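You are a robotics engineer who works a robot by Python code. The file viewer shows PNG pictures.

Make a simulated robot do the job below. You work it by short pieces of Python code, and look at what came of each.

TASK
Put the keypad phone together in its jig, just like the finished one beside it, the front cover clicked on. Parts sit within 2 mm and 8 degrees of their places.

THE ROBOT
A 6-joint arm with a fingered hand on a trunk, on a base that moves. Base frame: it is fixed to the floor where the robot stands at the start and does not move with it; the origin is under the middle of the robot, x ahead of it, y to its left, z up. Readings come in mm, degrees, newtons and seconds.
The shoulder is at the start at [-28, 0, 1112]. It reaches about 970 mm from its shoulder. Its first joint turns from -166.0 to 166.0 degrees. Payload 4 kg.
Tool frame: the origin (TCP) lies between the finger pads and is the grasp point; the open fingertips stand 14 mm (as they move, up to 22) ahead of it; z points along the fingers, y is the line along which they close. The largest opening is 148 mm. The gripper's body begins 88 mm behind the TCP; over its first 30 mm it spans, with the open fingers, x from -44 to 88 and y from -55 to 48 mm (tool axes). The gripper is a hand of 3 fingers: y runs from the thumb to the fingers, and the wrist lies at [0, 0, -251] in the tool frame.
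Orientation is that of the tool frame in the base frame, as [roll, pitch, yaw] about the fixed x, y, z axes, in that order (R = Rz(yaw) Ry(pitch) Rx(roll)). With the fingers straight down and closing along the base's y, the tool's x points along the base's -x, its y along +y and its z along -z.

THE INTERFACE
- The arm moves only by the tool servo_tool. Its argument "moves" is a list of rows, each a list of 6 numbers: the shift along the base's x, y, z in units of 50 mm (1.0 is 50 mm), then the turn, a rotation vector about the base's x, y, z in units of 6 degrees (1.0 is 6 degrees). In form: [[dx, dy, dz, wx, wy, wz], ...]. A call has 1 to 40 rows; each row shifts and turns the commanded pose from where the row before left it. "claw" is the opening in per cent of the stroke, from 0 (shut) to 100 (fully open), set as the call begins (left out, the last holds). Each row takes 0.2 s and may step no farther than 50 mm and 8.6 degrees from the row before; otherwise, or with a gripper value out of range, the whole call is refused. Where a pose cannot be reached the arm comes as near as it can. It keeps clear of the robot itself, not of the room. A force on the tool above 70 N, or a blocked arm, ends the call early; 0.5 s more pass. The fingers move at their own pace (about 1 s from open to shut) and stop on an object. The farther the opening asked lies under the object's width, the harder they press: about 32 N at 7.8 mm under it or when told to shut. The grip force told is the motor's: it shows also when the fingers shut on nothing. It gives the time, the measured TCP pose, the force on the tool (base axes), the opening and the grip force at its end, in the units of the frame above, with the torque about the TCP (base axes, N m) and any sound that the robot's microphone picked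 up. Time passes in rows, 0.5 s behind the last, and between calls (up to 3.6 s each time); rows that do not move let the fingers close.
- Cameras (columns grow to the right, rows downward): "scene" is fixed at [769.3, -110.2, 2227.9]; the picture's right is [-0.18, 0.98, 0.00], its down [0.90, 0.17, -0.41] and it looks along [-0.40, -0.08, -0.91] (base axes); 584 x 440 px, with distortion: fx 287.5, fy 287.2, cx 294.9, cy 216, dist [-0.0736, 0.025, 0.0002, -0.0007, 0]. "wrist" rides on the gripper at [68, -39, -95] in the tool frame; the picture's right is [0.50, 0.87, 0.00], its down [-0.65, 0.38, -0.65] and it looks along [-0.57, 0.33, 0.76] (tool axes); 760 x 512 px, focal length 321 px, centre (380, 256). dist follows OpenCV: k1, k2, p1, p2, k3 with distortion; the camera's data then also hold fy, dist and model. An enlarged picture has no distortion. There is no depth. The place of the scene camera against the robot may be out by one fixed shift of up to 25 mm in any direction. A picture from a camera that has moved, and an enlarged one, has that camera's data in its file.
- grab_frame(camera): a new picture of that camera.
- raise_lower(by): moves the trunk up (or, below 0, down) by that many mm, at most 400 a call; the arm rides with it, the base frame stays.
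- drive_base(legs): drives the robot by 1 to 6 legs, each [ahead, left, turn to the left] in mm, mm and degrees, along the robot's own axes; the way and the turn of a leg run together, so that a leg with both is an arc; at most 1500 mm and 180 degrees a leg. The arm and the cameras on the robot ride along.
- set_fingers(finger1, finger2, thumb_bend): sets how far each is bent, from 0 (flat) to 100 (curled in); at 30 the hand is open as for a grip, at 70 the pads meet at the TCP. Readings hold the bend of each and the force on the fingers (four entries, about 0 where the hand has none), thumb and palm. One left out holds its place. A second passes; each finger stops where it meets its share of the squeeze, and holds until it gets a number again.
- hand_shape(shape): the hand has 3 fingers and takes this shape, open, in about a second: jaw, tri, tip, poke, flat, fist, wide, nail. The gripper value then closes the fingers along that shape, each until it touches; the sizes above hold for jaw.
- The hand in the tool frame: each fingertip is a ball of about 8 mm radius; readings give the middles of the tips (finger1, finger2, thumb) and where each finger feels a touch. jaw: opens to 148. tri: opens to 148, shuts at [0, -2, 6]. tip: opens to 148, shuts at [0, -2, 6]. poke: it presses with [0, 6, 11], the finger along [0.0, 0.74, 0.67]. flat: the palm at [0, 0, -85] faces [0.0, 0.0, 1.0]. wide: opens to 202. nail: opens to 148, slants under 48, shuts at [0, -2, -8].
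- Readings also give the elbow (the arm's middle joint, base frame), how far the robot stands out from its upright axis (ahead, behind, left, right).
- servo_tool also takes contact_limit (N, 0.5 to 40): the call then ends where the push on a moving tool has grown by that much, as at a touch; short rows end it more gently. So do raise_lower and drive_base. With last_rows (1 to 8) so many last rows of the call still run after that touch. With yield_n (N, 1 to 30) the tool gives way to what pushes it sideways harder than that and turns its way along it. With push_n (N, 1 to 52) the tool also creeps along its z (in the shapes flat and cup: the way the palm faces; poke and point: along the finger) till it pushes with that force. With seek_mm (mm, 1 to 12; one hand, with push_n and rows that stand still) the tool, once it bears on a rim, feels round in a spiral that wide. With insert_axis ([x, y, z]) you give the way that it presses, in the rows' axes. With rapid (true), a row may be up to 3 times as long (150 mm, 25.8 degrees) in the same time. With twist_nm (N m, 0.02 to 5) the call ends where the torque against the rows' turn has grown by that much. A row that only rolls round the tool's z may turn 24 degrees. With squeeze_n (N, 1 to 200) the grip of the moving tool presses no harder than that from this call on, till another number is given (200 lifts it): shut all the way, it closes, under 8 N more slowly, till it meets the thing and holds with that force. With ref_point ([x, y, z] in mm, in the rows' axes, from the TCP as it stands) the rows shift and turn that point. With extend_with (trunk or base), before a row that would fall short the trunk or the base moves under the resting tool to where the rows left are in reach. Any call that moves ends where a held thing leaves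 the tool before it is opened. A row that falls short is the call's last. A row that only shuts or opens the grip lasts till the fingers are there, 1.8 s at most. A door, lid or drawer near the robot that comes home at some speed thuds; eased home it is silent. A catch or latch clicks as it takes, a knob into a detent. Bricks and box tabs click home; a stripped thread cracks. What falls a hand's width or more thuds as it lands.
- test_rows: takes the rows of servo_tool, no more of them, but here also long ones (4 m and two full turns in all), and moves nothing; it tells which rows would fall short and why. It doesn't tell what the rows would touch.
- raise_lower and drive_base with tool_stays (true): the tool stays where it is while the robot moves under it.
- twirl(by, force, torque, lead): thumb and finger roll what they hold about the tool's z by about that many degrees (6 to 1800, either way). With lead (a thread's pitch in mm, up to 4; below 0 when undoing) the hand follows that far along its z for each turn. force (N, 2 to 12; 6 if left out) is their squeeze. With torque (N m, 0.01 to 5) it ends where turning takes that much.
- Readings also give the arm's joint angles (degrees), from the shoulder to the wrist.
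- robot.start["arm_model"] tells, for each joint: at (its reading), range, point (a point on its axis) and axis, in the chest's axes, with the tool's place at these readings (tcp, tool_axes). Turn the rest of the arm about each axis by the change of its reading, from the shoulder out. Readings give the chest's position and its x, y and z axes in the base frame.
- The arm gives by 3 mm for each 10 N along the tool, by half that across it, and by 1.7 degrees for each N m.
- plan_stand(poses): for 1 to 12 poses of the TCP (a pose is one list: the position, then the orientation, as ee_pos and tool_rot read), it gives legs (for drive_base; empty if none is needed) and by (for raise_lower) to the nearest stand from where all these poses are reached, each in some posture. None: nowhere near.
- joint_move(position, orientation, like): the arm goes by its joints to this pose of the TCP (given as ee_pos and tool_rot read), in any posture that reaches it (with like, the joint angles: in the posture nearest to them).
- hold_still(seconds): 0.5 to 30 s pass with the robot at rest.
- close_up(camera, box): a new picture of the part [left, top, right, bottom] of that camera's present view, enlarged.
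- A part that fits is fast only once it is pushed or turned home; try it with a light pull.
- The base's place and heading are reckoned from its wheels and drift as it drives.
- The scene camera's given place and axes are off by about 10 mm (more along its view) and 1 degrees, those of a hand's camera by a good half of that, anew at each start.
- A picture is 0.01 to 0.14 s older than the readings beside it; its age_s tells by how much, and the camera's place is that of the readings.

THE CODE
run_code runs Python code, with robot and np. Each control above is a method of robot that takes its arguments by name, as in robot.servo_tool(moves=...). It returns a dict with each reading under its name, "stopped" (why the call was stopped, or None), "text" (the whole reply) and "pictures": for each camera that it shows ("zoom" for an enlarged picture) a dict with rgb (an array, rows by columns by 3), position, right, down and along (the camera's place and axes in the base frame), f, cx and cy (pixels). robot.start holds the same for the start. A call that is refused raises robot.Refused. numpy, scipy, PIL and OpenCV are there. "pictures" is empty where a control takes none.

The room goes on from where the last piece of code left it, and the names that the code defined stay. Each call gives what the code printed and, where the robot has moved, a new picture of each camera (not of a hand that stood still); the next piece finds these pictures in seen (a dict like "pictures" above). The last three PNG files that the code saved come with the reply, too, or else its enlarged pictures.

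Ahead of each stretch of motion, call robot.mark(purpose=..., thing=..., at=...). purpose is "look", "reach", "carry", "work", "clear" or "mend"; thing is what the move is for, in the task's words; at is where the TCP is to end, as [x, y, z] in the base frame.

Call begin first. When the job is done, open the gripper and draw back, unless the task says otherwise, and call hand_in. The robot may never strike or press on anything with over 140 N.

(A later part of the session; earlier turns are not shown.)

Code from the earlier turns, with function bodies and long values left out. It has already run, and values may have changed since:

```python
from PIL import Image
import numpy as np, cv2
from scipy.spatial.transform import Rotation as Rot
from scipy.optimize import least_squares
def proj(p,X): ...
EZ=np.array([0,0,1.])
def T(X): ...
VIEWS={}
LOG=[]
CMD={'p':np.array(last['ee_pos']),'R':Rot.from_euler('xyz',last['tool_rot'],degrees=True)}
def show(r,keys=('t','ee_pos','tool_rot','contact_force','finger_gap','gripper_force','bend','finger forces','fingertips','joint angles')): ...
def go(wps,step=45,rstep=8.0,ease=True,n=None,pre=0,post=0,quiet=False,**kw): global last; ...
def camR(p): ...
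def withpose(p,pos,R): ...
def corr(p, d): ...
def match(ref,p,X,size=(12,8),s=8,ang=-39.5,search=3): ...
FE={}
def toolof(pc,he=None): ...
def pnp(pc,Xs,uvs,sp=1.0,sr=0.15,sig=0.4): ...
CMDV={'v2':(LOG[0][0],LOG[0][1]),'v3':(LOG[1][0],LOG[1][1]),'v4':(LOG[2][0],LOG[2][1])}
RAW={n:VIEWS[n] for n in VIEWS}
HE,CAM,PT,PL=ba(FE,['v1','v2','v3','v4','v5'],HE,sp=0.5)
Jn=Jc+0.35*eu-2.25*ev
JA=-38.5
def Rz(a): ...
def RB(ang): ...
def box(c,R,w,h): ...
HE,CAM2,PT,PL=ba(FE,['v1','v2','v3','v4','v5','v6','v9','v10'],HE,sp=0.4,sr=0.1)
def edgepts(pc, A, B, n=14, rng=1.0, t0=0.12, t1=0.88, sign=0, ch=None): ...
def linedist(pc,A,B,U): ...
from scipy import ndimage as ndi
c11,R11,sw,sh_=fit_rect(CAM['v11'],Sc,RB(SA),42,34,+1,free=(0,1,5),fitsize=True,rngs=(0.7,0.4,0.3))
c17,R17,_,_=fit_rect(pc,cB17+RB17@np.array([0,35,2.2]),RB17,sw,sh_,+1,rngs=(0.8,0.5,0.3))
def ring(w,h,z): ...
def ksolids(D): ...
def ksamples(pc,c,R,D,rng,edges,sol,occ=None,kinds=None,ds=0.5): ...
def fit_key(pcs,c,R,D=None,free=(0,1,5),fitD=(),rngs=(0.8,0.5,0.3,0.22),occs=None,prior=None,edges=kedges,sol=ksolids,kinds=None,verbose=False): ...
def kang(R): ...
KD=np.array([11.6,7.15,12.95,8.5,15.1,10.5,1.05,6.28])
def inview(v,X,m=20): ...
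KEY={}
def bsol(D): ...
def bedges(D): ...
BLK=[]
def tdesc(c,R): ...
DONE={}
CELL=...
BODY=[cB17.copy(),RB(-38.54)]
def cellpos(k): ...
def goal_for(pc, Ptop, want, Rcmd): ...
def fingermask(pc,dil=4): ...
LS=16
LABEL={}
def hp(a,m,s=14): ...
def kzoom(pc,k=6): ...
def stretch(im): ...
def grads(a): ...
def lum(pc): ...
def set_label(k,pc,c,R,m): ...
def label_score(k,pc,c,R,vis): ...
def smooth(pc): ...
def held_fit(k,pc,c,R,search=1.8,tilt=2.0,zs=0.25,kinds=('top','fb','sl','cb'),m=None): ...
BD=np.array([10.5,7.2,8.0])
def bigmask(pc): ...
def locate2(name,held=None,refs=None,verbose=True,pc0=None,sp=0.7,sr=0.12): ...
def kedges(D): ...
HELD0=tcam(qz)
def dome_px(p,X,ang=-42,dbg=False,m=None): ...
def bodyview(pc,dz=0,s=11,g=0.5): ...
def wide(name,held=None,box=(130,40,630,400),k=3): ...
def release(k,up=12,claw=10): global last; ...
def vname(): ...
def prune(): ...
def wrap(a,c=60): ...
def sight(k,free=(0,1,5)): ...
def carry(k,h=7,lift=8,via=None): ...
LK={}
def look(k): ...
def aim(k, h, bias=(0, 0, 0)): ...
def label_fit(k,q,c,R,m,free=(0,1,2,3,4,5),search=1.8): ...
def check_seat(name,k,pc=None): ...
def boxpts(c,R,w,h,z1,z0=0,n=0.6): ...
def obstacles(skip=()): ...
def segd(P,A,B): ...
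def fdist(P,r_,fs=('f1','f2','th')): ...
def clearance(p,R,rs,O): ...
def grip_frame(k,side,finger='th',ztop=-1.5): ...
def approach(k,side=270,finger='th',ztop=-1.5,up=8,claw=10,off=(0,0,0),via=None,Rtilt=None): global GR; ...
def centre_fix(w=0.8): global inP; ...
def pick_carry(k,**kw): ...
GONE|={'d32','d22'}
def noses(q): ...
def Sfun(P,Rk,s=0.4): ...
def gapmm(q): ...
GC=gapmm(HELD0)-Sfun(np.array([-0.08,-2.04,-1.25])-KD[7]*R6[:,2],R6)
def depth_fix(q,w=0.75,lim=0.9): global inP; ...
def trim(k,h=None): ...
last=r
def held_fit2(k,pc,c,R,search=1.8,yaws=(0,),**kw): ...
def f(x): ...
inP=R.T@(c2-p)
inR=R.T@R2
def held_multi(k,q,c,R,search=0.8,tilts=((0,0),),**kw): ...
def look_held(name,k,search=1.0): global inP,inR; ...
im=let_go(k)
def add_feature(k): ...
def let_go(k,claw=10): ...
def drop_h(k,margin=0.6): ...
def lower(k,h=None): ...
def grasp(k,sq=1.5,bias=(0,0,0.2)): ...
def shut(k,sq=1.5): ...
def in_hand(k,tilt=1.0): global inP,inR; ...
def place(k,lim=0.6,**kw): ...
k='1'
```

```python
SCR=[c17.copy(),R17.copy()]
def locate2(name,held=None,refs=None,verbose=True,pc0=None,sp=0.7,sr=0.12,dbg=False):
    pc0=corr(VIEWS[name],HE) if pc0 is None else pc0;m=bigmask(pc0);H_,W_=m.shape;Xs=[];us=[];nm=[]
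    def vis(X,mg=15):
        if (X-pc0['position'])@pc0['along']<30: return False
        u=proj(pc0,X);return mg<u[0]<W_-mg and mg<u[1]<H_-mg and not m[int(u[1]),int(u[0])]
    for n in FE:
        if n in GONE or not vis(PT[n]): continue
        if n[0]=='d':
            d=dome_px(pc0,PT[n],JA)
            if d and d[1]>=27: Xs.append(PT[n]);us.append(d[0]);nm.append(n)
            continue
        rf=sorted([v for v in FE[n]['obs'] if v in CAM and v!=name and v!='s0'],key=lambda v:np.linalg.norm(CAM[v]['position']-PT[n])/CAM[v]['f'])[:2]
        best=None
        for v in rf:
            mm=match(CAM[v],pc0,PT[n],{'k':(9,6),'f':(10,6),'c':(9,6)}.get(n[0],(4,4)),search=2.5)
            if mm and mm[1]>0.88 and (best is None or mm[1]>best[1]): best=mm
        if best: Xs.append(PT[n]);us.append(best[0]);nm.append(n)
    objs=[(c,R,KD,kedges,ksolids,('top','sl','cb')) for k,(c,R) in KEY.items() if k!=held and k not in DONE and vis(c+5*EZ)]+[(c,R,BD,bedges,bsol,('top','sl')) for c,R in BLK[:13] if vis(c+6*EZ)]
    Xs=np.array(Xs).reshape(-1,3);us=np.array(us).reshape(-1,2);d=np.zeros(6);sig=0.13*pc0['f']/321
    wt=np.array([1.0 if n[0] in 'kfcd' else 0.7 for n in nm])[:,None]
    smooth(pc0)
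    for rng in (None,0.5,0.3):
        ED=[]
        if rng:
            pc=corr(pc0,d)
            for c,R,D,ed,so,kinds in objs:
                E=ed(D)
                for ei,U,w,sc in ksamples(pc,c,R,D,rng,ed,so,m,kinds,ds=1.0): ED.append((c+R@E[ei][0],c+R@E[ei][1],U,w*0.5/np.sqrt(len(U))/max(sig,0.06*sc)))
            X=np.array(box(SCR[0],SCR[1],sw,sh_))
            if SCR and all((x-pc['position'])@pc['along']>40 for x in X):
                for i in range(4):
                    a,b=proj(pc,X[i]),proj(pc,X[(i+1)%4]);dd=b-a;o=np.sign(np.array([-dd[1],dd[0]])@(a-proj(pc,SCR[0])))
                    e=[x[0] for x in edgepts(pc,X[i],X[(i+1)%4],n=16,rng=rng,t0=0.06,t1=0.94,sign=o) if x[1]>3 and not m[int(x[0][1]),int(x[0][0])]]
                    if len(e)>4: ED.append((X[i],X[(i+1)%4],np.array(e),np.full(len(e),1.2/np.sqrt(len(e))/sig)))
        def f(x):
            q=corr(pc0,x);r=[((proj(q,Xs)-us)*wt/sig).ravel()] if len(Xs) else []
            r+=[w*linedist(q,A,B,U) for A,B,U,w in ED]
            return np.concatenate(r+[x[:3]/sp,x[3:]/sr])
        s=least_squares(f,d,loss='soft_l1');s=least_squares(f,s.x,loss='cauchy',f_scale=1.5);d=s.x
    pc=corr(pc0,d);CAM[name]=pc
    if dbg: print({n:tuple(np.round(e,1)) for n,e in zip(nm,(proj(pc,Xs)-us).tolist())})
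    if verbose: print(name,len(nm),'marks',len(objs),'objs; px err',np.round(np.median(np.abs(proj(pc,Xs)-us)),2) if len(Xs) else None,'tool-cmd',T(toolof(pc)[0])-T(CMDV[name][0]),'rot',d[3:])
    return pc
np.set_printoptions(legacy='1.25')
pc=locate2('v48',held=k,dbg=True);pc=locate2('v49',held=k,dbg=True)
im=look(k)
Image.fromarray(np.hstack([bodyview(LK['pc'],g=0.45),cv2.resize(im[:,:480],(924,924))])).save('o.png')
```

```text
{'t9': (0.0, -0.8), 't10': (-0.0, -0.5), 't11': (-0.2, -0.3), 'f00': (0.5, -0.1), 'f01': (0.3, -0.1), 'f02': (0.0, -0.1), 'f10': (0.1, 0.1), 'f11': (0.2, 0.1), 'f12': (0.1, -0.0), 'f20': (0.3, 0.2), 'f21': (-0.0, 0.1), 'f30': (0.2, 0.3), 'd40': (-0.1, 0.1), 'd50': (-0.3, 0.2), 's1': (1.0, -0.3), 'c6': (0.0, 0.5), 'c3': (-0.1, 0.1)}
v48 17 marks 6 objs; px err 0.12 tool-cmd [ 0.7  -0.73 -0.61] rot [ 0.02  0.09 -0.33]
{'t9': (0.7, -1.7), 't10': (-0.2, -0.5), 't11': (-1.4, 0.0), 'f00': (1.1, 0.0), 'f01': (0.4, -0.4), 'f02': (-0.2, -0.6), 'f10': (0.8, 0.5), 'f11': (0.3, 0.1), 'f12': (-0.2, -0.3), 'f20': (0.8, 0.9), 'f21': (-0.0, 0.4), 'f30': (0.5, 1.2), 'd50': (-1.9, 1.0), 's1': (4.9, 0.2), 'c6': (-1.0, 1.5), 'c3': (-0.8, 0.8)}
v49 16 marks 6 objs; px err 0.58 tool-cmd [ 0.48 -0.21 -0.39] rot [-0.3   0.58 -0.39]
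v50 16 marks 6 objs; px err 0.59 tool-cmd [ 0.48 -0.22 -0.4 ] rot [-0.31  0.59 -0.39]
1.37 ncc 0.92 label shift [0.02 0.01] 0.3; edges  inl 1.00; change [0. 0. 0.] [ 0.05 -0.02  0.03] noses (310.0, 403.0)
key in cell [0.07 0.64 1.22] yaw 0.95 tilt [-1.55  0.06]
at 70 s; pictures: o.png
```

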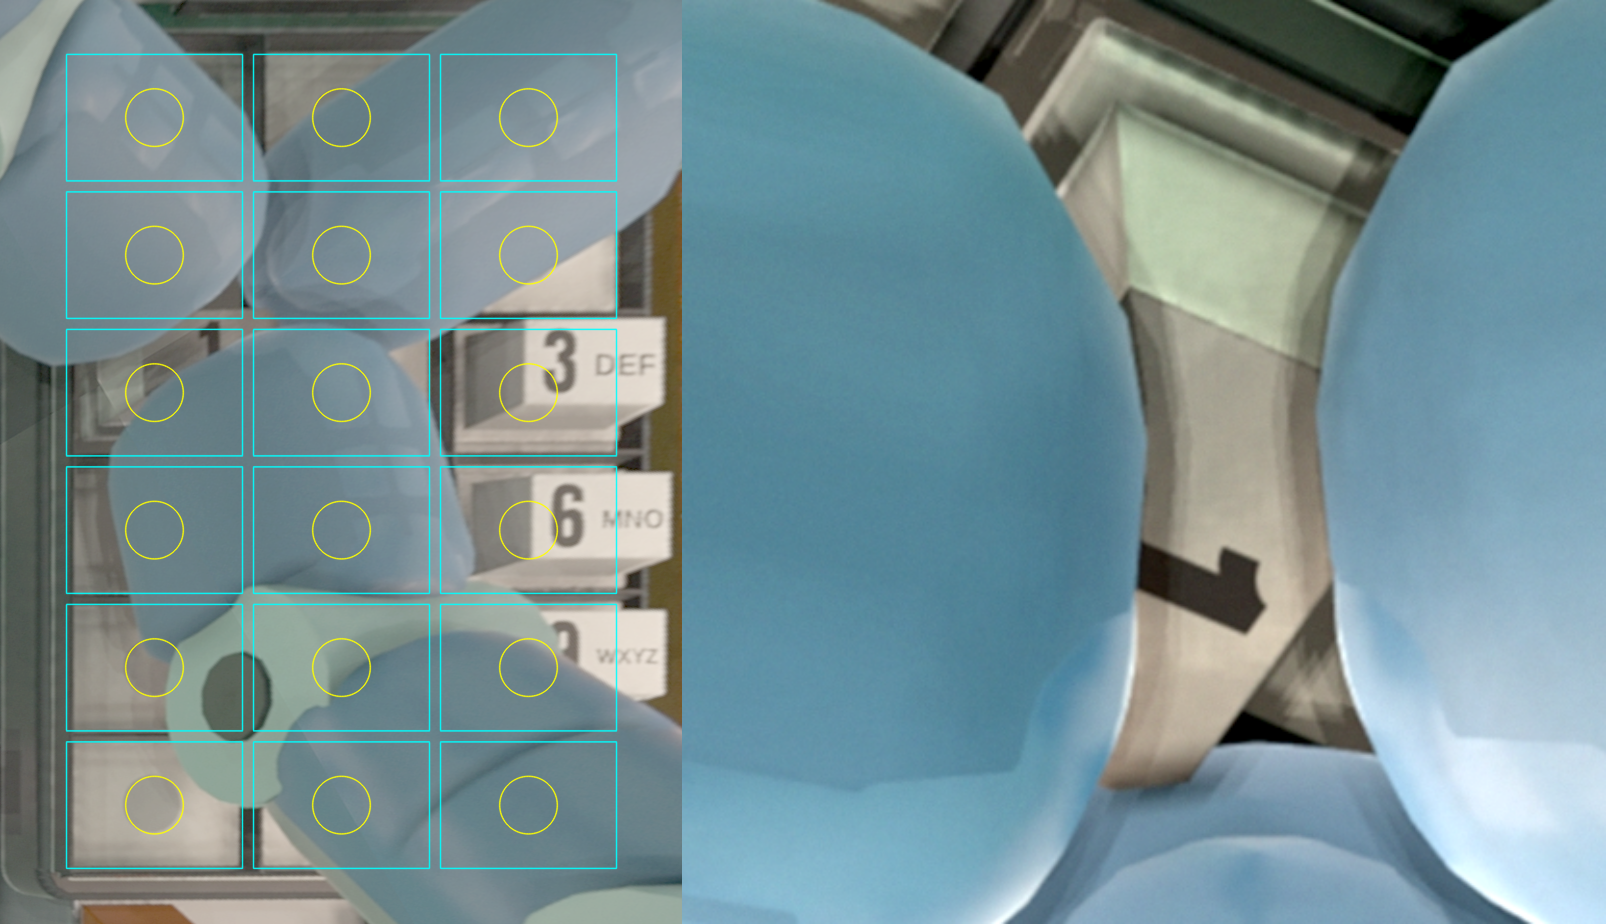

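```python
print(last['tool_rot'],CMD['R'].as_euler('xyz',degrees=True),last['joint angles'],last['moment'],last['chest position'],last['chest axes'])
print([ (np.round(l[1].as_euler('xyz',degrees=True),2).tolist(),l[2]['tool_rot'],l[2]['joint angles']) for l in LOG[-3:]])
print(np.degrees(Rot.from_matrix(camR(VIEWS['v50']).T@camR(RAW['v50'])).as_rotvec()),np.degrees(Rot.from_matrix(camR(VIEWS['v48']).T@camR(RAW['v48'])).as_rotvec()))
pc=locate2('v50',held=k,dbg=True,sp=3,sr=1.5)
p,R=toolof(pc);c_=p+R@inP;print(BODY[1].T@(c_-cellpos(k)))
```

```text
[-179.8, -0.9, 52.7] [179.93  -0.81  52.47] [28.3, 20.4, 0.0, 124.7, 10.3, 28.1, 0.4] [0.03, -0.05, -0.01] [263.3, 121.8, 1115.9] [[0.9895, 0.0056, -0.1445], [-0.0057, 1.0, 0.0], [0.1445, 0.0008, 0.9895]]
[([180.0, 0.0, 64.05], [-179.8, -0.3, 64.1], [43.3, 41.8, 0.0, 87.6, 8.2, 45.1, -22.6]), ([179.93, -0.81, 52.47], [-179.9, -0.8, 52.7], [28.4, 19.5, 0.0, 125.2, 10.0, 28.4, 0.6]), ([179.93, -0.81, 52.47], [-179.8, -0.9, 52.7], [28.3, 20.4, 0.0, 124.7, 10.3, 28.1, 0.4])]
[ 0.22 -0.04 -0.38] [ 0.14 -0.05 -0.43]
{'t9': (0.9, -1.8), 't10': (-0.2, -0.5), 't11': (-1.4, 0.1), 'f00': (1.2, 0.0), 'f01': (0.4, -0.4), 'f02': (-0.2, -0.7), 'f10': (0.8, 0.6), 'f11': (0.3, 0.1), 'f12': (-0.2, -0.3), 'f20': (0.9, 1.0), 'f21': (-0.1, 0.4), 'f30': (0.5, 1.3), 'd50': (-1.4, 1.3), 's1': (5.2, 0.1), 'c6': (-0.7, 1.7), 'c3': (-0.5, 1.0)}
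v50 16 marks 6 objs; px err 0.55 tool-cmd [ 0.49 -0.28 -0.42] rot [-0.33  0.63 -0.39]
[0.12 0.59 1.19]
at 70 s; pictures: none, as the robot has not moved
```

```python
r=robot.hold_still(seconds=0.5);last=r;show(r,('t','ee_pos','tool_rot','mean force','finger forces'))
im=look(k);Image.fromarray(im).save('o.png')
```

```text
stopped: None | T [ 41.96 -80.62 885.3 ] | t: 70.0 | ee_pos: [650.1, -61.1, 885.3] | tool_rot: [-179.8, -0.9, 52.7] | mean force: [-0.15, -0.13, 0.09] | finger forces: [1.7, 1.7, 0.0, 0.0, 1.4, 0.1]
  >> touch: [[6.6, 0.7, 0.0], [-5.5, 1.2, -0.1], [0.2, -6.2, -0.4]]
v51 16 marks 6 objs; px err 0.53 tool-cmd [ 0.57 -0.41 -0.38] rot [-0.28  0.67 -0.39]
1.39 ncc 0.92 label shift [0.02 0.02] 0.4; edges  inl 0.98; change [ 0.01 -0.01  0.  ] [-0.26 -0.07 -0.05] noses (310.0, 403.0)
key in cell [0.17 0.45 1.24] yaw 0.95 tilt [-1.58  0.28]
at 70 s; pictures: scene, wrist, o.png
```

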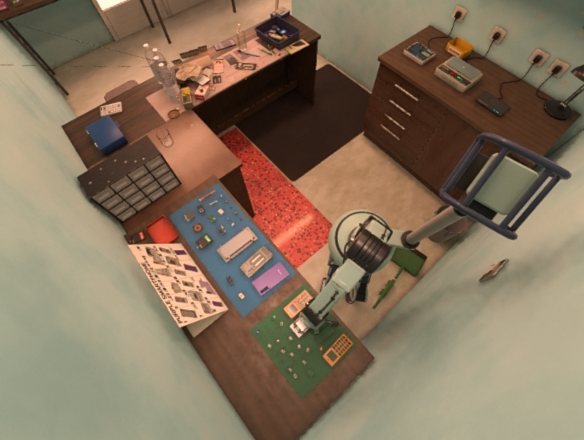

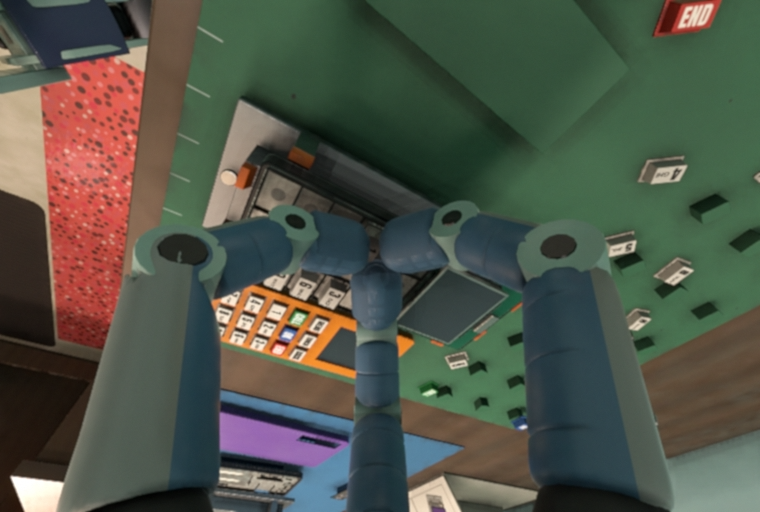

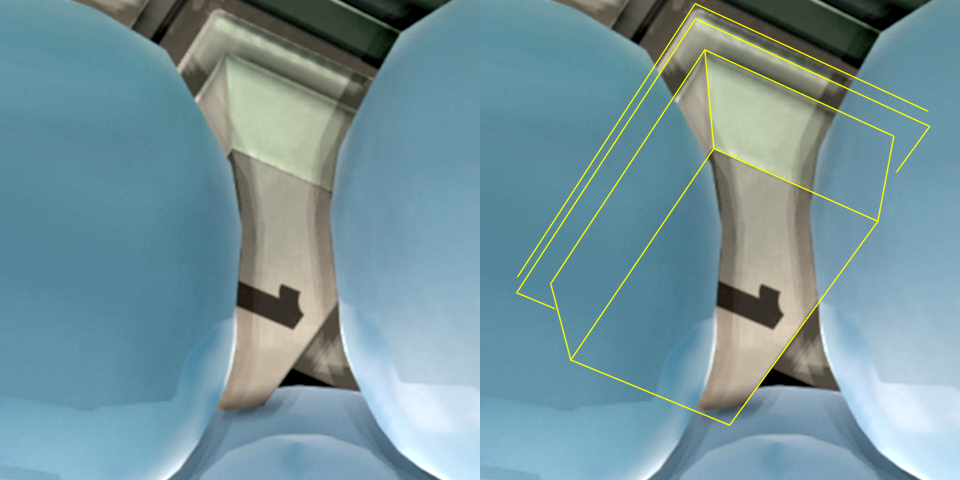

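```python
pc0=corr(VIEWS['v51'],HE);Xs=[];us=[];nm=[]
for n in ['t9','t10','t11','f00','f01','f02','f10','f11','f12','f20','f21','f30','s1','c6','c3']:
    rf=sorted([v for v in FE[n]['obs'] if v in CAM and v!='s0'],key=lambda v:np.linalg.norm(CAM[v]['position']-PT[n])/CAM[v]['f'])[:2]
    mm=[match(CAM[v],pc0,PT[n],{'k':(9,6),'f':(10,6),'c':(9,6)}.get(n[0],(4,4)),search=2.5) for v in rf]
    print(n,rf,[(np.round(m_[0]-proj(pc0,PT[n]),1).tolist(),round(m_[1],2)) for m_ in mm if m_])
    Xs.append(PT[n]);us.append(max([m_ for m_ in mm if m_],key=lambda t:t[1])[0]);nm.append(n)
pc,d,e=pnp(pc0,Xs,us,sp=1,sr=0.2);print(d,e,(proj(pc,np.array(Xs))-us).round(1).tolist())
p,R=toolof(pc);print(BODY[1].T@(p+R@inP-cellpos(k)))
```

```text
t9 ['v2', 'v1'] [([1.0, -6.9], 0.99), ([0.8, -7.0], 0.99)]
t10 ['v2', 'v1'] [([0.0, -6.8], 0.99), ([0.0, -6.7], 0.98)]
t11 ['v2', 'v1'] [([-0.8, -6.5], 0.99), ([-0.7, -6.5], 0.99)]
f00 ['v6', 'v16'] [([-3.4, -2.0], 0.97), ([-3.5, -1.9], 0.98)]
f01 ['v6', 'v16'] [([-3.6, -1.9], 0.97), ([-3.6, -1.8], 0.99)]
f02 ['v16', 'v15'] [([-3.8, -1.8], 0.98), ([-3.8, -1.8], 0.98)]
f10 ['v6', 'v2'] [([-3.2, -2.7], 0.97), ([-3.1, -2.7], 0.98)]
f11 ['v6', 'v2'] [([-3.7, -2.5], 0.98), ([-3.6, -2.5], 0.99)]
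f12 ['v16', 'v15'] [([-4.0, -2.2], 0.98), ([-3.9, -2.3], 0.98)]
f20 ['v6', 'v2'] [([-3.4, -3.3], 0.99), ([-3.4, -3.4], 0.99)]
f21 ['v2', 'v1'] [([-3.6, -3.0], 0.99), ([-3.6, -3.0], 0.99)]
f30 ['v2', 'v1'] [([-3.4, -4.0], 0.99), ([-3.3, -4.0], 0.99)]
s1 ['v2', 'v1'] [([0.7, -5.7], 0.98), ([0.5, -5.5], 0.98)]
c6 ['L6'] [([2.0, -2.7], 0.98)]
c3 ['L3'] [([1.9, -1.5], 0.97)]
[-0.35  0.21  0.31 -0.    0.18 -0.41] 1.0787680496543721 [[0.1, -0.4], [-0.2, -0.0], [-0.5, 0.1], [0.4, 0.0], [0.1, -0.2], [-0.1, -0.3], [0.1, 0.3], [0.1, 0.0], [-0.0, -0.2], [0.3, 0.5], [0.0, 0.1], [0.2, 0.6], [1.7, 0.6], [-3.9, -0.2], [-3.8, -0.6]]
[-0.06  1.02  1.55]
at 70 s; pictures: none, as the robot has not moved
```

```python
def move_body(x):
    Rm=Rz(x[2]);c0=BODY[0].copy();sh=BODY[1]@np.array([x[0],x[1],0]);F=lambda X:c0+sh+Rm@(X-c0)
    for n in PT:
        if n[0] in 'dc': PT[n]=F(PT[n])
    for kk in DONE:
        DONE[kk]=(F(DONE[kk][0]),Rm@DONE[kk][1])
        if 'L'+kk in CAM: q=CAM['L'+kk];CAM['L'+kk]=withpose(q,F(q['position']),Rm@camR(q))
    SCR[0]=F(SCR[0]);SCR[1]=Rm@SCR[1];BODY[0]=c0+sh;BODY[1]=Rm@BODY[1]
def locate2(name,held=None,refs=None,verbose=True,pc0=None,sp=0.7,sr=0.2,dbg=False):
    pc0=corr(VIEWS[name],HE) if pc0 is None else pc0;m=bigmask(pc0);H_,W_=m.shape;Xs=[];us=[];nm=[]
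    near=np.linalg.norm((toolof(pc0)[0]-BODY[0])[:2])<75
    def vis(X,mg=15):
        if (X-pc0['position'])@pc0['along']<30: return False
        u=proj(pc0,X);return mg<u[0]<W_-mg and mg<u[1]<H_-mg and not m[int(u[1]),int(u[0])]
    for n in FE:
        if n in GONE or not vis(PT[n]) or (n[0] in 'dc' and not near): continue
        if n[0]=='d':
            d=dome_px(pc0,PT[n],JA)
            if d and d[1]>=25: Xs.append(PT[n]);us.append(d[0]);nm.append(n)
            continue
        rf=sorted([v for v in FE[n]['obs'] if v in CAM and v!=name and v!='s0'],key=lambda v:np.linalg.norm(CAM[v]['position']-PT[n])/CAM[v]['f'])[:2]
        best=None
        for v in rf:
            mm=match(CAM[v],pc0,PT[n],{'k':(9,6),'f':(10,6),'c':(9,6)}.get(n[0],(4,4)),search=2.5)
            if mm and mm[1]>0.88 and (best is None or mm[1]>best[1]): best=mm
        if best: Xs.append(PT[n]);us.append(best[0]);nm.append(n)
    objs=[(c,R,KD,kedges,ksolids,('top','sl','cb')) for k,(c,R) in KEY.items() if k!=held and k not in DONE and vis(c+5*EZ)]+[(c,R,BD,bedges,bsol,('top','sl')) for c,R in BLK[:13] if vis(c+6*EZ)]
    Xs=np.array(Xs).reshape(-1,3);us=np.array(us).reshape(-1,2);d=np.zeros(9);sig=0.13*pc0['f']/321
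    wt=np.array([{'k':1,'f':1,'c':0.8,'d':1.2}.get(n[0],0.6) for n in nm])[:,None];onb=np.array([n[0] in 'dc' for n in nm],bool)
    def FB(X,x): return BODY[0]+BODY[1]@np.array([x[6],x[7],0])+(X-BODY[0])@Rz(x[8]).T
    smooth(pc0);ns=0
    for rng in (None,0.6,0.3):
        ED=[]
        if rng:
            pc=corr(pc0,d[:6]);ns=0
            for c,R,D,ed,so,kinds in objs:
                E=ed(D)
                for ei,U,w,sc in ksamples(pc,c,R,D,rng,ed,so,m,kinds,ds=1.0): ED.append((c+R@E[ei][0],c+R@E[ei][1],U,w*0.5/np.sqrt(len(U))/max(sig,0.06*sc),False))
            X0=np.array(box(SCR[0],SCR[1],sw,sh_));X=FB(X0,d)
            if near and SCRUSE and all((x-pc['position'])@pc['along']>40 for x in X):
                for i in range(4):
                    a,b=proj(pc,X[i]),proj(pc,X[(i+1)%4]);dd=b-a;o=np.sign(np.array([-dd[1],dd[0]])@(a-proj(pc,X.mean(0))))
                    e=[x[0] for x in edgepts(pc,X[i],X[(i+1)%4],n=16,rng=rng*1.4,t0=0.06,t1=0.94,sign=o) if x[1]>3 and not m[int(x[0][1]),int(x[0][0])]]
                    if len(e)>4: ED.append((X0[i],X0[(i+1)%4],np.array(e),np.full(len(e),1.0/np.sqrt(len(e))/sig),True));ns+=1
        def f(x):
            q=corr(pc0,x[:6]);r=[]
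            if len(Xs): X=Xs.copy();X[onb]=FB(X[onb],x);r=[((proj(q,X)-us)*wt/sig).ravel()]
            r+=[w*(linedist(q,FB(A,x),FB(B,x),U) if b else linedist(q,A,B,U)) for A,B,U,w,b in ED]
            return np.concatenate(r+[x[:3]/sp,x[3:6]/sr,x[6:]/[0.3,0.3,0.12]])
        s=least_squares(f,d,loss='soft_l1');d=s.x
    pc=corr(pc0,d[:6]);CAM[name]=pc;X=Xs.copy();X[onb]=FB(X[onb],d)
    if near and onb.sum()+ns>=2: move_body(d[6:])
    if dbg: print({n:tuple(np.round(e,1)) for n,e in zip(nm,(proj(pc,X)-us).tolist())})
    if verbose: print(name,len(nm),'marks',f'({onb.sum()} body, {ns} screen)',len(objs),'objs; px err',np.round(np.median(np.abs(proj(pc,X)-us)),2) if len(Xs) else None,'tool-cmd',T(toolof(pc)[0])-T(CMDV[name][0]),'rot',d[3:6],'body moved',d[6:] if near else '')
    return pc
SCRUSE=True
pc=locate2('v51',held=k,dbg=True);im=look(k)
print('body in nest',RB(JA).T@(BODY[0]-Jn),kang(BODY[1]))
if np.abs(LK['off'][:2]).max()<0.65: im=let_go(k)
Image.fromarray(im).save('o.png')
```

```text
{'t9': (-0.2, -0.4), 't10': (-0.1, -0.2), 't11': (-0.2, -0.1), 'f00': (0.2, -0.1), 'f01': (0.1, -0.1), 'f02': (-0.0, -0.0), 'f10': (-0.1, 0.1), 'f11': (0.0, 0.0), 'f12': (0.1, -0.0), 'f20': (0.2, 0.2), 'f21': (0.0, 0.0), 'f30': (0.1, 0.2), 'd50': (-0.0, 0.0), 's1': (0.1, 0.1), 'c6': (0.3, 0.2), 'c3': (0.1, -0.1)}
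v51 16 marks (3 body, 4 screen) 6 objs; px err 0.1 tool-cmd [0.29 0.5  0.14] rot [ 0.21  0.   -0.38] body moved [ 0.02  0.85 -0.13]
v52 16 marks (3 body, 4 screen) 6 objs; px err 0.08 tool-cmd [0.29 0.51 0.16] rot [ 0.22 -0.01 -0.38] body moved [ 0.01  0.02 -0.01]
1.38 ncc 0.92 label shift [0.01 0.01] 0.3; edges  inl 0.99; change [-0.03  0.03  0.  ] [0.37 0.16 0.11] noses (310.0, 403.0)
key in cell [-0.14  0.44  1.81] yaw 0.77 tilt [-1.22  0.61]
body in nest [0.17 1.66 7.39] -38.67750531564347
stopped: None | T [ 41.81 -83.73 898.2 ] | t: 71.7 | ee_pos: [647.8, -59.0, 898.2] | contact_force: [-1.3, -0.4, 0.3] | finger_gap: 14.2 | fingertips: [[13.5, 7.6, -8.4], [-13.0, 7.9, -8.2], [0.0, -15.8, -8.0]]
v53 19 marks (6 body, 3 screen) 6 objs; px err 0.08 tool-cmd [ 0.55 -0.67  0.17] rot [ 0.19  0.01 -0.37] body moved [-0.05  0.    0.  ]
SEAT 1 if flat: offset [0.03 0.41] yaw -0.3 ncc 0.992 | free tilt [1.59 0.88] ncc 0.994
at 72 s; pictures: scene, wrist, o.png
```

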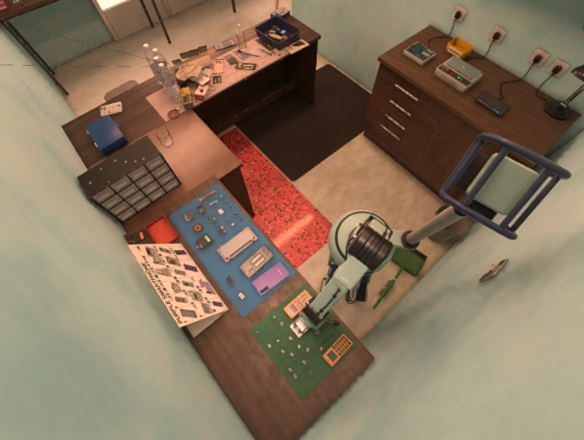

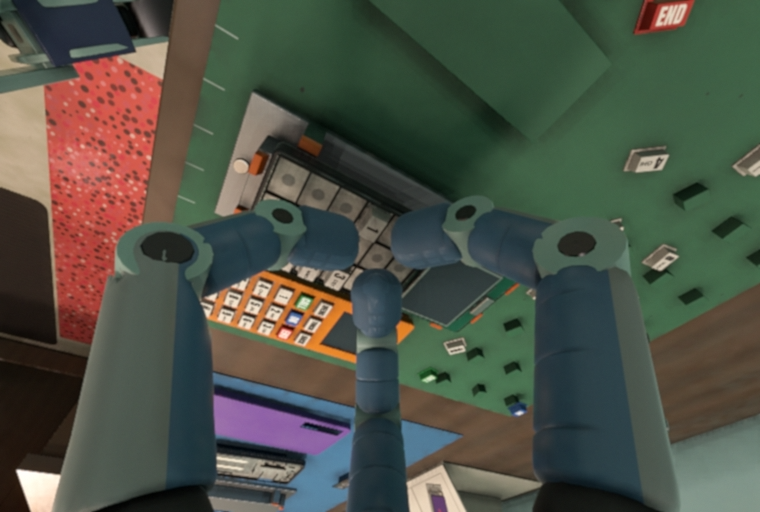

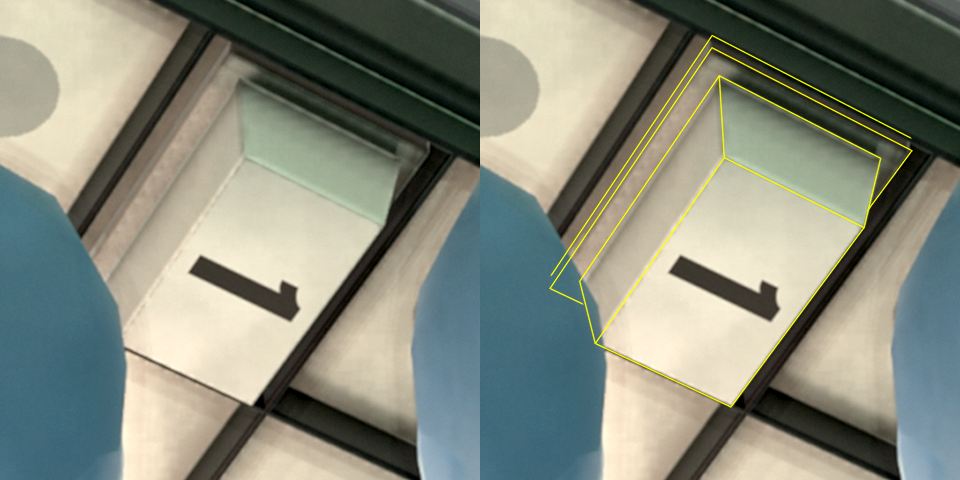

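```python
def drop_h(k,margin=0.7):
    O=[(kk,boxpts(DONE[kk][0],BODY[1],KD[0]+0.6,KD[1]+0.6,KD[7])) for kk in DONE if kk!=k]
    p,R=toolof(LK['pc'])
    for h in np.arange(2.0,7,0.1):
        if clearance(p+cellpos(k)+h*EZ-LK['c'],R,(10.5,12,15),O)[0]>=margin: return round(float(h),1)
def lower(k,h=None):
    h=drop_h(k) if h is None else h;LK['h']=h
    e=BODY[1].T@(toolof(LK['pc'])[0]-CMD['p']);bias=-0.8*(np.array([0.45,-0.15,-0.45])-e)
    tg,Rg=aim(k,h,bias);dz=CMD['p'][2]-tg[2]
    wps=[(tg+0.45*dz*EZ,Rg),(tg,Rg)] if dz>2.5 else [(tg,Rg)]
    r=go(wps,n=len(wps),ease=False,quiet=True);print('release height',h);show(r,('t','contact_force','finger forces'))
    return look(k)
k='OK';im=approach(k);Image.fromarray(im).save('o.png')
```

```text
stopped: None | T [157.86 141.79 871.1 ] | t: 74.1 | tool_rot: [-179.8, -0.1, 50.9] | contact_force: [-0.4, 0.4, 0.5] | finger_gap: 14.2 | joint angles: [43.1, 46.8, 0.0, 75.6, 7.3, 51.9, -7.9]
v54 0 marks (0 body, 0 screen) 2 objs; px err None tool-cmd [0.17 0.18 0.25] rot [-0.05  0.04 -0.03] body moved 
key moved in map [0. 0. 0.] 0.0 inl 1.0 top in tool [ 0.08 -2.24  6.75]
at 74 s; pictures: scene, wrist, o.png
```

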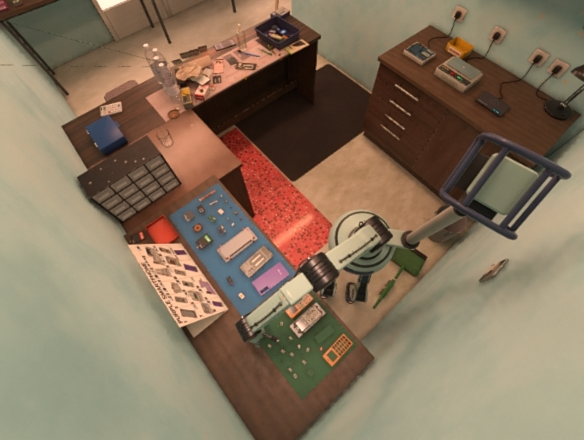

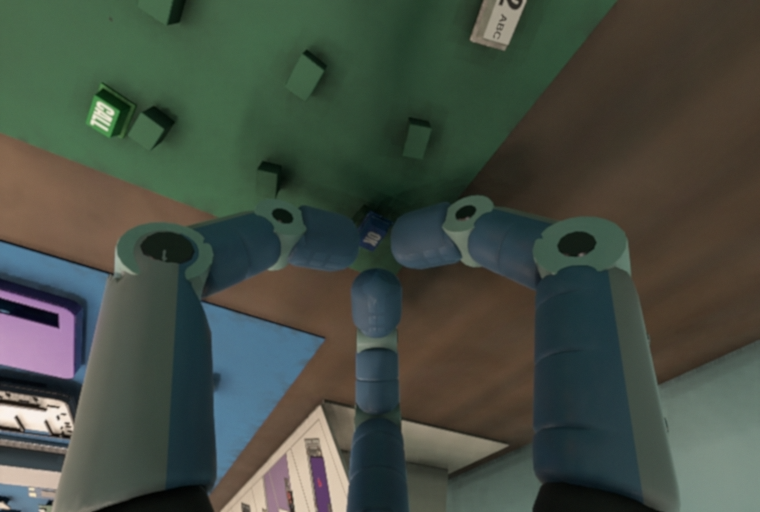

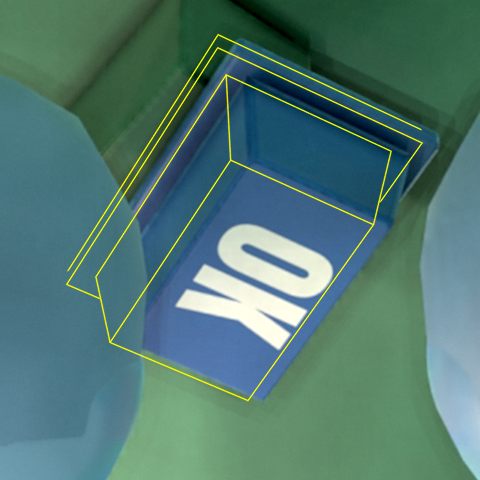

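```python
def tomask(src,q):
    s=q['f']/src['f'];M=np.array([[s,0,q['cx']-s*src['cx']],[0,s,q['cy']-s*src['cy']]])
    return cv2.warpAffine(src['m'].astype(np.float32),M,q['rgb'].shape[1::-1],flags=cv2.INTER_LINEAR)>0.5
def mk_templates(q):
    m=fingermask(q,dil=1);u=lambda x,y:((x-380)*q['f']/321+q['cx'],(y-256)*q['f']/321+q['cy'])
    yy,xx=np.mgrid[:m.shape[0],:m.shape[1]];cx,cy=u(376,262);a=np.degrees(np.arctan2(yy-cy,xx-cx));out=[]
    x0,y0=u(325,195);x1,y1=u(428,300);win=(xx>x0)&(xx<x1)&(yy>y0)&(yy<y1)
    for sel in ((a>145)|(a<-90),(a>-90)&(a<35),(a>=35)&(a<=145)):
        lab,n=ndi.label(m&sel&win);big=lab==1+np.argmax(ndi.sum(m,lab,range(1,n+1)));h=cv2.convexHull(np.argwhere(big)[:,::-1].astype(np.int32))
        mm=np.zeros(m.shape,np.uint8);cv2.fillPoly(mm,[h],1);out.append(dict(m=mm>0,f=q['f'],cx=q['cx'],cy=q['cy']))
    return out
TOPEN=mk_templates(CAM['v53']);TSHUT=mk_templates(GR.get('qz',HELD0) if 'qz' in GR else HELD0)
_fm=fingermask;BLUE=[None]
def fingermask(q,dil=4):
    if BLUE[0] is None or q['f']<1500: return _fm(q,dil)
    g=smooth(q);gx=cv2.Sobel(g,cv2.CV_32F,1,0);gy=cv2.Sobel(g,cv2.CV_32F,0,1);out=np.zeros(g.shape[:2],bool);sc=q['f']/120;sh=[]
    for t in BLUE[0]:
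        m=tomask(t,q);sm=cv2.GaussianBlur(m.astype(np.float32),(0,0),4);ny,nx=np.gradient(sm);e=m&~ndi.binary_erosion(m,border_value=1)
        cx,cy=(376-380)*q['f']/321+q['cx'],(250-256)*q['f']/321+q['cy'];yy,xx=np.nonzero(e);k_=np.hypot(xx-cx,yy-cy)<9*sc;yy,xx=yy[k_],xx[k_]
        n=np.stack([nx[yy,xx],ny[yy,xx]],1);n/=np.linalg.norm(n,axis=1)[:,None]+1e-9;S_=int(1.1*sc);best=(-1,0,0)
        for dy in range(-S_,S_+1,2):
            for dx in range(-S_,S_+1):
                Y=np.clip(yy+dy,0,g.shape[0]-1);X=np.clip(xx+dx,0,g.shape[1]-1)
                v=np.minimum(np.linalg.norm(gx[Y,X]*n[:,:1]+gy[Y,X]*n[:,1:],axis=1),60).mean()
                if v>best[0]: best=(v,dx,dy)
        out|=ndi.shift(m,(best[2],best[1]),order=0,mode='nearest');sh.append(best[1:])
    q['_sh']=sh
    return ndi.binary_dilation(out,iterations=dil)
BLUE[0]=TOPEN
c,R=KEY['OK'];KEY['OK']=(c+0.7*R[:,1],R)
for i in (15,16,17):
    c,R=BLK[i];best=None
    for a in (-20,-10,0,10,20):
        c_,R_,_,info=fit_key([CAM[v] for v in ('v53','v54','v52') if inview(v,c+6*EZ)],c,R@Rz(a),D=BD,edges=bedges,sol=bsol,rngs=(1.0,0.7,0.4))
        if best is None or info['n']*info['inl']>best[0]: best=(info['n']*info['inl'],c_,R_)
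    BLK[i]=best[1:];print(i,best[0],T(best[1]),kang(best[2])+39.5)
im=sight(k,free=(0,1,5));Image.fromarray(im).save('o.png')
```

```text
15 190.0 [120.46  96.08 850.65] -8.488861265234227
16 116.0 [160.42  96.71 850.65] 14.262598428362327
17 161.0 [120.54  55.31 850.65] -6.178889283840505
v55 0 marks (0 body, 0 screen) 2 objs; px err None tool-cmd [0.2  0.2  0.35] rot [-0.06  0.02 -0.02] body moved 
code91:25: RuntimeWarning: Mean of empty slice.
  v=np.minimum(np.linalg.norm(gx[Y,X]*n[:,:1]+gy[Y,X]*n[:,1:],axis=1),60).mean()
numpy/_core/_methods.py:144: RuntimeWarning: invalid value encountered in divide
  ret = ret.dtype.type(ret / rcount)
key moved in map [-0.29  0.07  0.  ] -0.84 inl 0.9 top in tool [ 0.4  -1.47  6.85]
at 74 s; pictures: o.png
```

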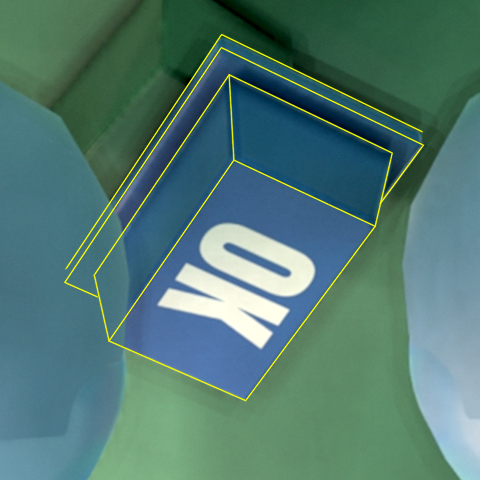

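```python
BLK[:]=BLK[:13]+BLK[15:18]+BLK[13:15]
import inspect
NB=[16]
src_blk=BLK
class _B(list):
    def __getitem__(s,i): return list.__getitem__(s,slice(0,NB[0]) if isinstance(i,slice) and i==slice(None,13) else i)
BLK=_B(BLK)
pc=locate2('v55',held=k);GR['pc']=pc;im=sight(k)
GR['want']=np.array([-0.1,-1.75,-1.7])
c,R=KEY[k];tg=goal_for(GR['pc'],c+KD[7]*R[:,2],GR['want'],GR['R'])
r=go([(tg+0.45*(CMD['p']-tg)[2]*EZ,GR['R']),(tg,GR['R'])],n=2,ease=False,quiet=True);show(r,('t','contact_force','finger forces'))
BLUE[0]=TSHUT
im=shut(k);print(GR['qz'].get('_sh'));Image.fromarray(im).save('o.png')
```

```text
v55 0 marks (0 body, 0 screen) 4 objs; px err None tool-cmd [0.27 0.17 0.4 ] rot [-0.08  0.04  0.01] body moved 
v56 0 marks (0 body, 0 screen) 4 objs; px err None tool-cmd [0.3  0.18 0.42] rot [-0.06  0.04 -0.01] body moved 
key moved in map [0.17 0.03 0.  ] 0.07 inl 0.9 top in tool [ 0.33 -1.43  6.92]
stopped: None | T [156.59 141.92 862.1 ] | t: 74.8 | contact_force: [-0.5, 0.1, 0.3] | finger forces: [0.1, 0.0, 0.1, 0.0, 0.0, 0.0]
stopped: None | T [156.68 142.12 862.6 ] | t: 75.8 | contact_force: [0.9, -0.6, 1.7] | finger_gap: 6.0 | finger forces: [2.6, 1.8, 0.0, 0.0, 1.3, 0.0] | fingertips: [[10.6, 6.1, -8.7], [-10.2, 6.2, -8.2], [-0.4, -11.1, -8.2]]
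  >> touch: [[5.1, 1.9, -0.8], [-7.3, 2.3, -0.5], [-1.6, -6.8, 0.1]]
v57 0 marks (0 body, 0 screen) 4 objs; px err None tool-cmd [ 0.7  -0.07 -0.12] rot [-0.07 -0.4  -0.01] body moved 
0.85 ncc 0.63 label shift [0.43 0.05] 9.1; edges  inl 0.94; change [ 0.58 -0.09  0.  ] [-1.5  -0.83  9.02]
top in tool [-0.19 -1.45 -2.23] noses (319.0, 403.0) gap-S -1.12
[(8, -7), (-3, -3), (-29, -29)]
at 76 s; pictures: scene, wrist, o.png
```

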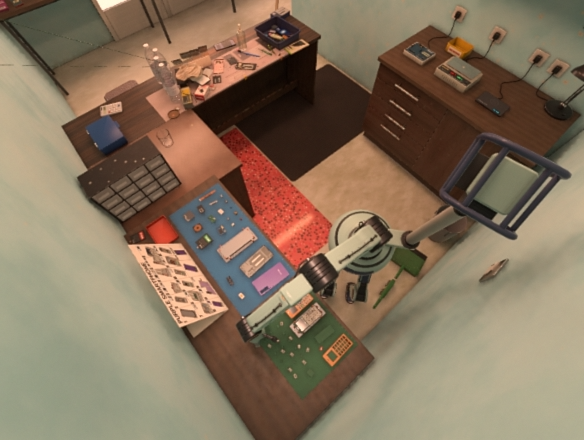

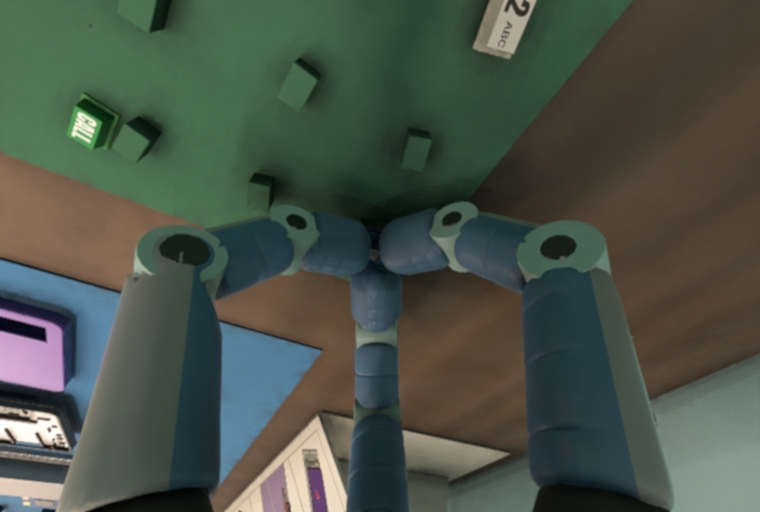

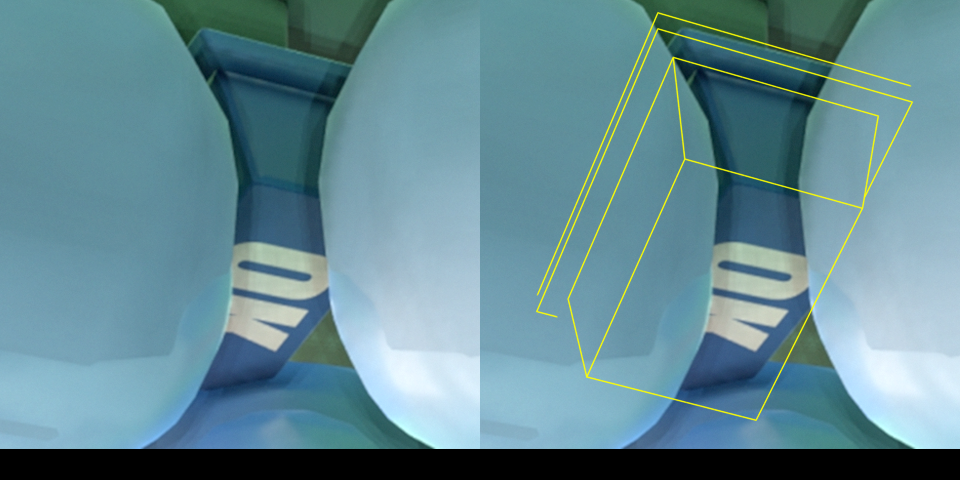

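```python
TS2=TSHUT[:2];TO2=TOPEN[:2]
_fm2=fingermask
def fingermask(q,dil=4):
    if BLUE[0] is None or q['f']<1500: return _fm(q,dil)
    if q.get('_m') is None:
        m=_fm2(q,1)
        if BLUE[0] is TS2: m[int((260.6-256)*q['f']/321+q['cy']):]=True
        q['_m']=m
    return ndi.binary_dilation(q['_m'],iterations=dil)
BLUE[0]=TS2
pc=CAM['v57'];p,R=toolof(pc);qz=kzoom(pc,10);c0,R0=KEY[k]
s_,c_,R_,info,im=held_multi(k,qz,c0-0.3*EZ,R0,search=2.0,tilts=((-10,0),(-16,0),(-22,0),(-16,6),(-16,-6)),zs=0.1,tilt=6);print(s_,info)
print('top in tool',R.T@(c_+KD[7]*R_[:,2]-p),tdesc(c_,R_),kang(R_)-kang(R0),[R.T@(c_+R_@v-p) for v in ring(KD[0],KD[1],KD[7])])
Image.fromarray(im).save('o.png')
```

```text
1.2215135 ncc 0.93 label shift [0.48 0.42] -2.9; edges [('fb', 1), ('top', 6), ('top', 8), ('fb', 24), ('cb', 20)] inl 1.00; change [0.87 0.29 0.01] [-1.91 -2.66 -2.83]
top in tool [-0.42 -0.68 -1.68] [158.65 139.74 858.41] normal [0.06 0.31 0.95] tilt 18.3 xaxis [ 1.   -0.06 -0.04] -1.9323065125534882 [array([ 5.5 , -3.75, -3.06]), array([-6.07, -4.41, -2.5 ]), array([-6.35,  2.39, -0.3 ]), array([ 5.22,  3.05, -0.86])]
at 76 s; pictures: o.png
```

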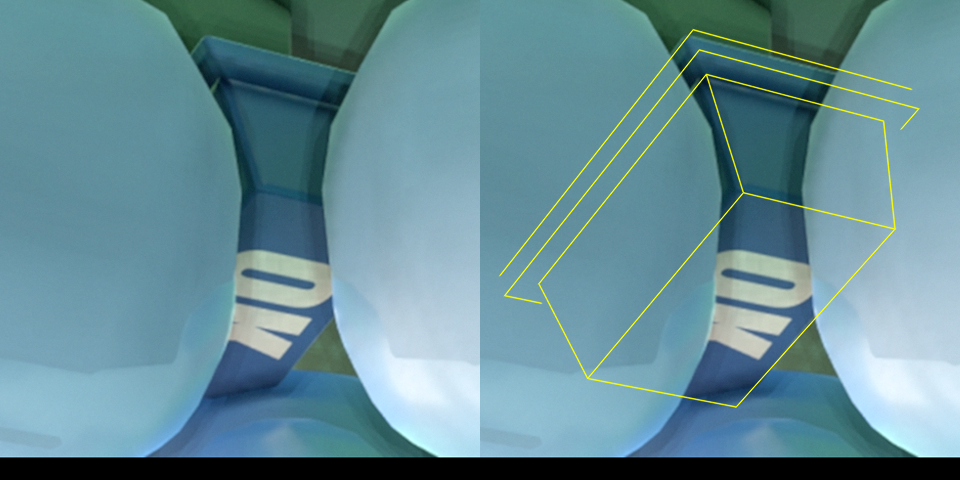

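```python
inP=R.T@(c_-p);inR=R.T@R_
robot.mark(purpose='carry',thing='key OK',at=list(cellpos(k)+7*EZ))
r=go([(CMD['p']+7*EZ,CMD['R'])],n=2,ease=False,quiet=True);show(r,('t','contact_force','finger_gap','finger forces','fingertips'))
n=vname();pc=wide(n,k,box=(100,60,660,460));p,R=toolof(pc);qz=kzoom(pc,10)
s_,c_,R_,info,im=held_multi(k,qz,p+R@inP,R@inR,search=1.5,tilts=((0,0),(6,0),(12,0),(-6,0)),zs=0.1,tilt=6);print(s_,info)
print('top in tool',R.T@(c_+KD[7]*R_[:,2]-p),tdesc(c_,R_),[R.T@(c_+R_@v-p) for v in ring(KD[0],KD[1],KD[7])],qz['_sh'])
Image.fromarray(im).save('o.png')
```

```text
stopped: None | T [156.9  142.17 869.9 ] | t: 76.5 | contact_force: [0.4, -0.2, -0.7] | finger_gap: 5.9 | finger forces: [1.6, 1.6, 0.0, 0.0, 1.4, 0.0] | fingertips: [[10.3, 4.3, -8.6], [-10.2, 6.2, -8.2], [-0.4, -11.1, -8.2]]
  >> touch: [[6.6, 1.9, -0.2], [-6.1, 2.0, 1.1], [-1.2, -6.3, -0.7]]
v58 0 marks (0 body, 0 screen) 4 objs; px err None tool-cmd [ 0.08 -0.08  0.25] rot [-0.   -0.01  0.04] body moved 
1.2948658 ncc 0.96 label shift [-0.35 -0.4 ] 2.5; edges [('fb', 1), ('sl', 1), ('top', 7), ('top', 9), ('fb', 26), ('cb', 21)] inl 0.98; change [ 0.04 -0.66 -0.01] [-3.28 -2.49  1.23]
top in tool [-0.16 -1.1  -1.76] [158.05 139.6  865.76] normal [0.02 0.26 0.97] tilt 15.1 xaxis [ 1.   -0.02 -0.01] [array([ 5.71, -4.4 , -2.76]), array([-5.88, -4.7 , -2.63]), array([-6.04,  2.2 , -0.76]), array([ 5.55,  2.5 , -0.89])] [(-6, -13), (-6, -7)]
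at 77 s; pictures: scene, wrist, o.png
```

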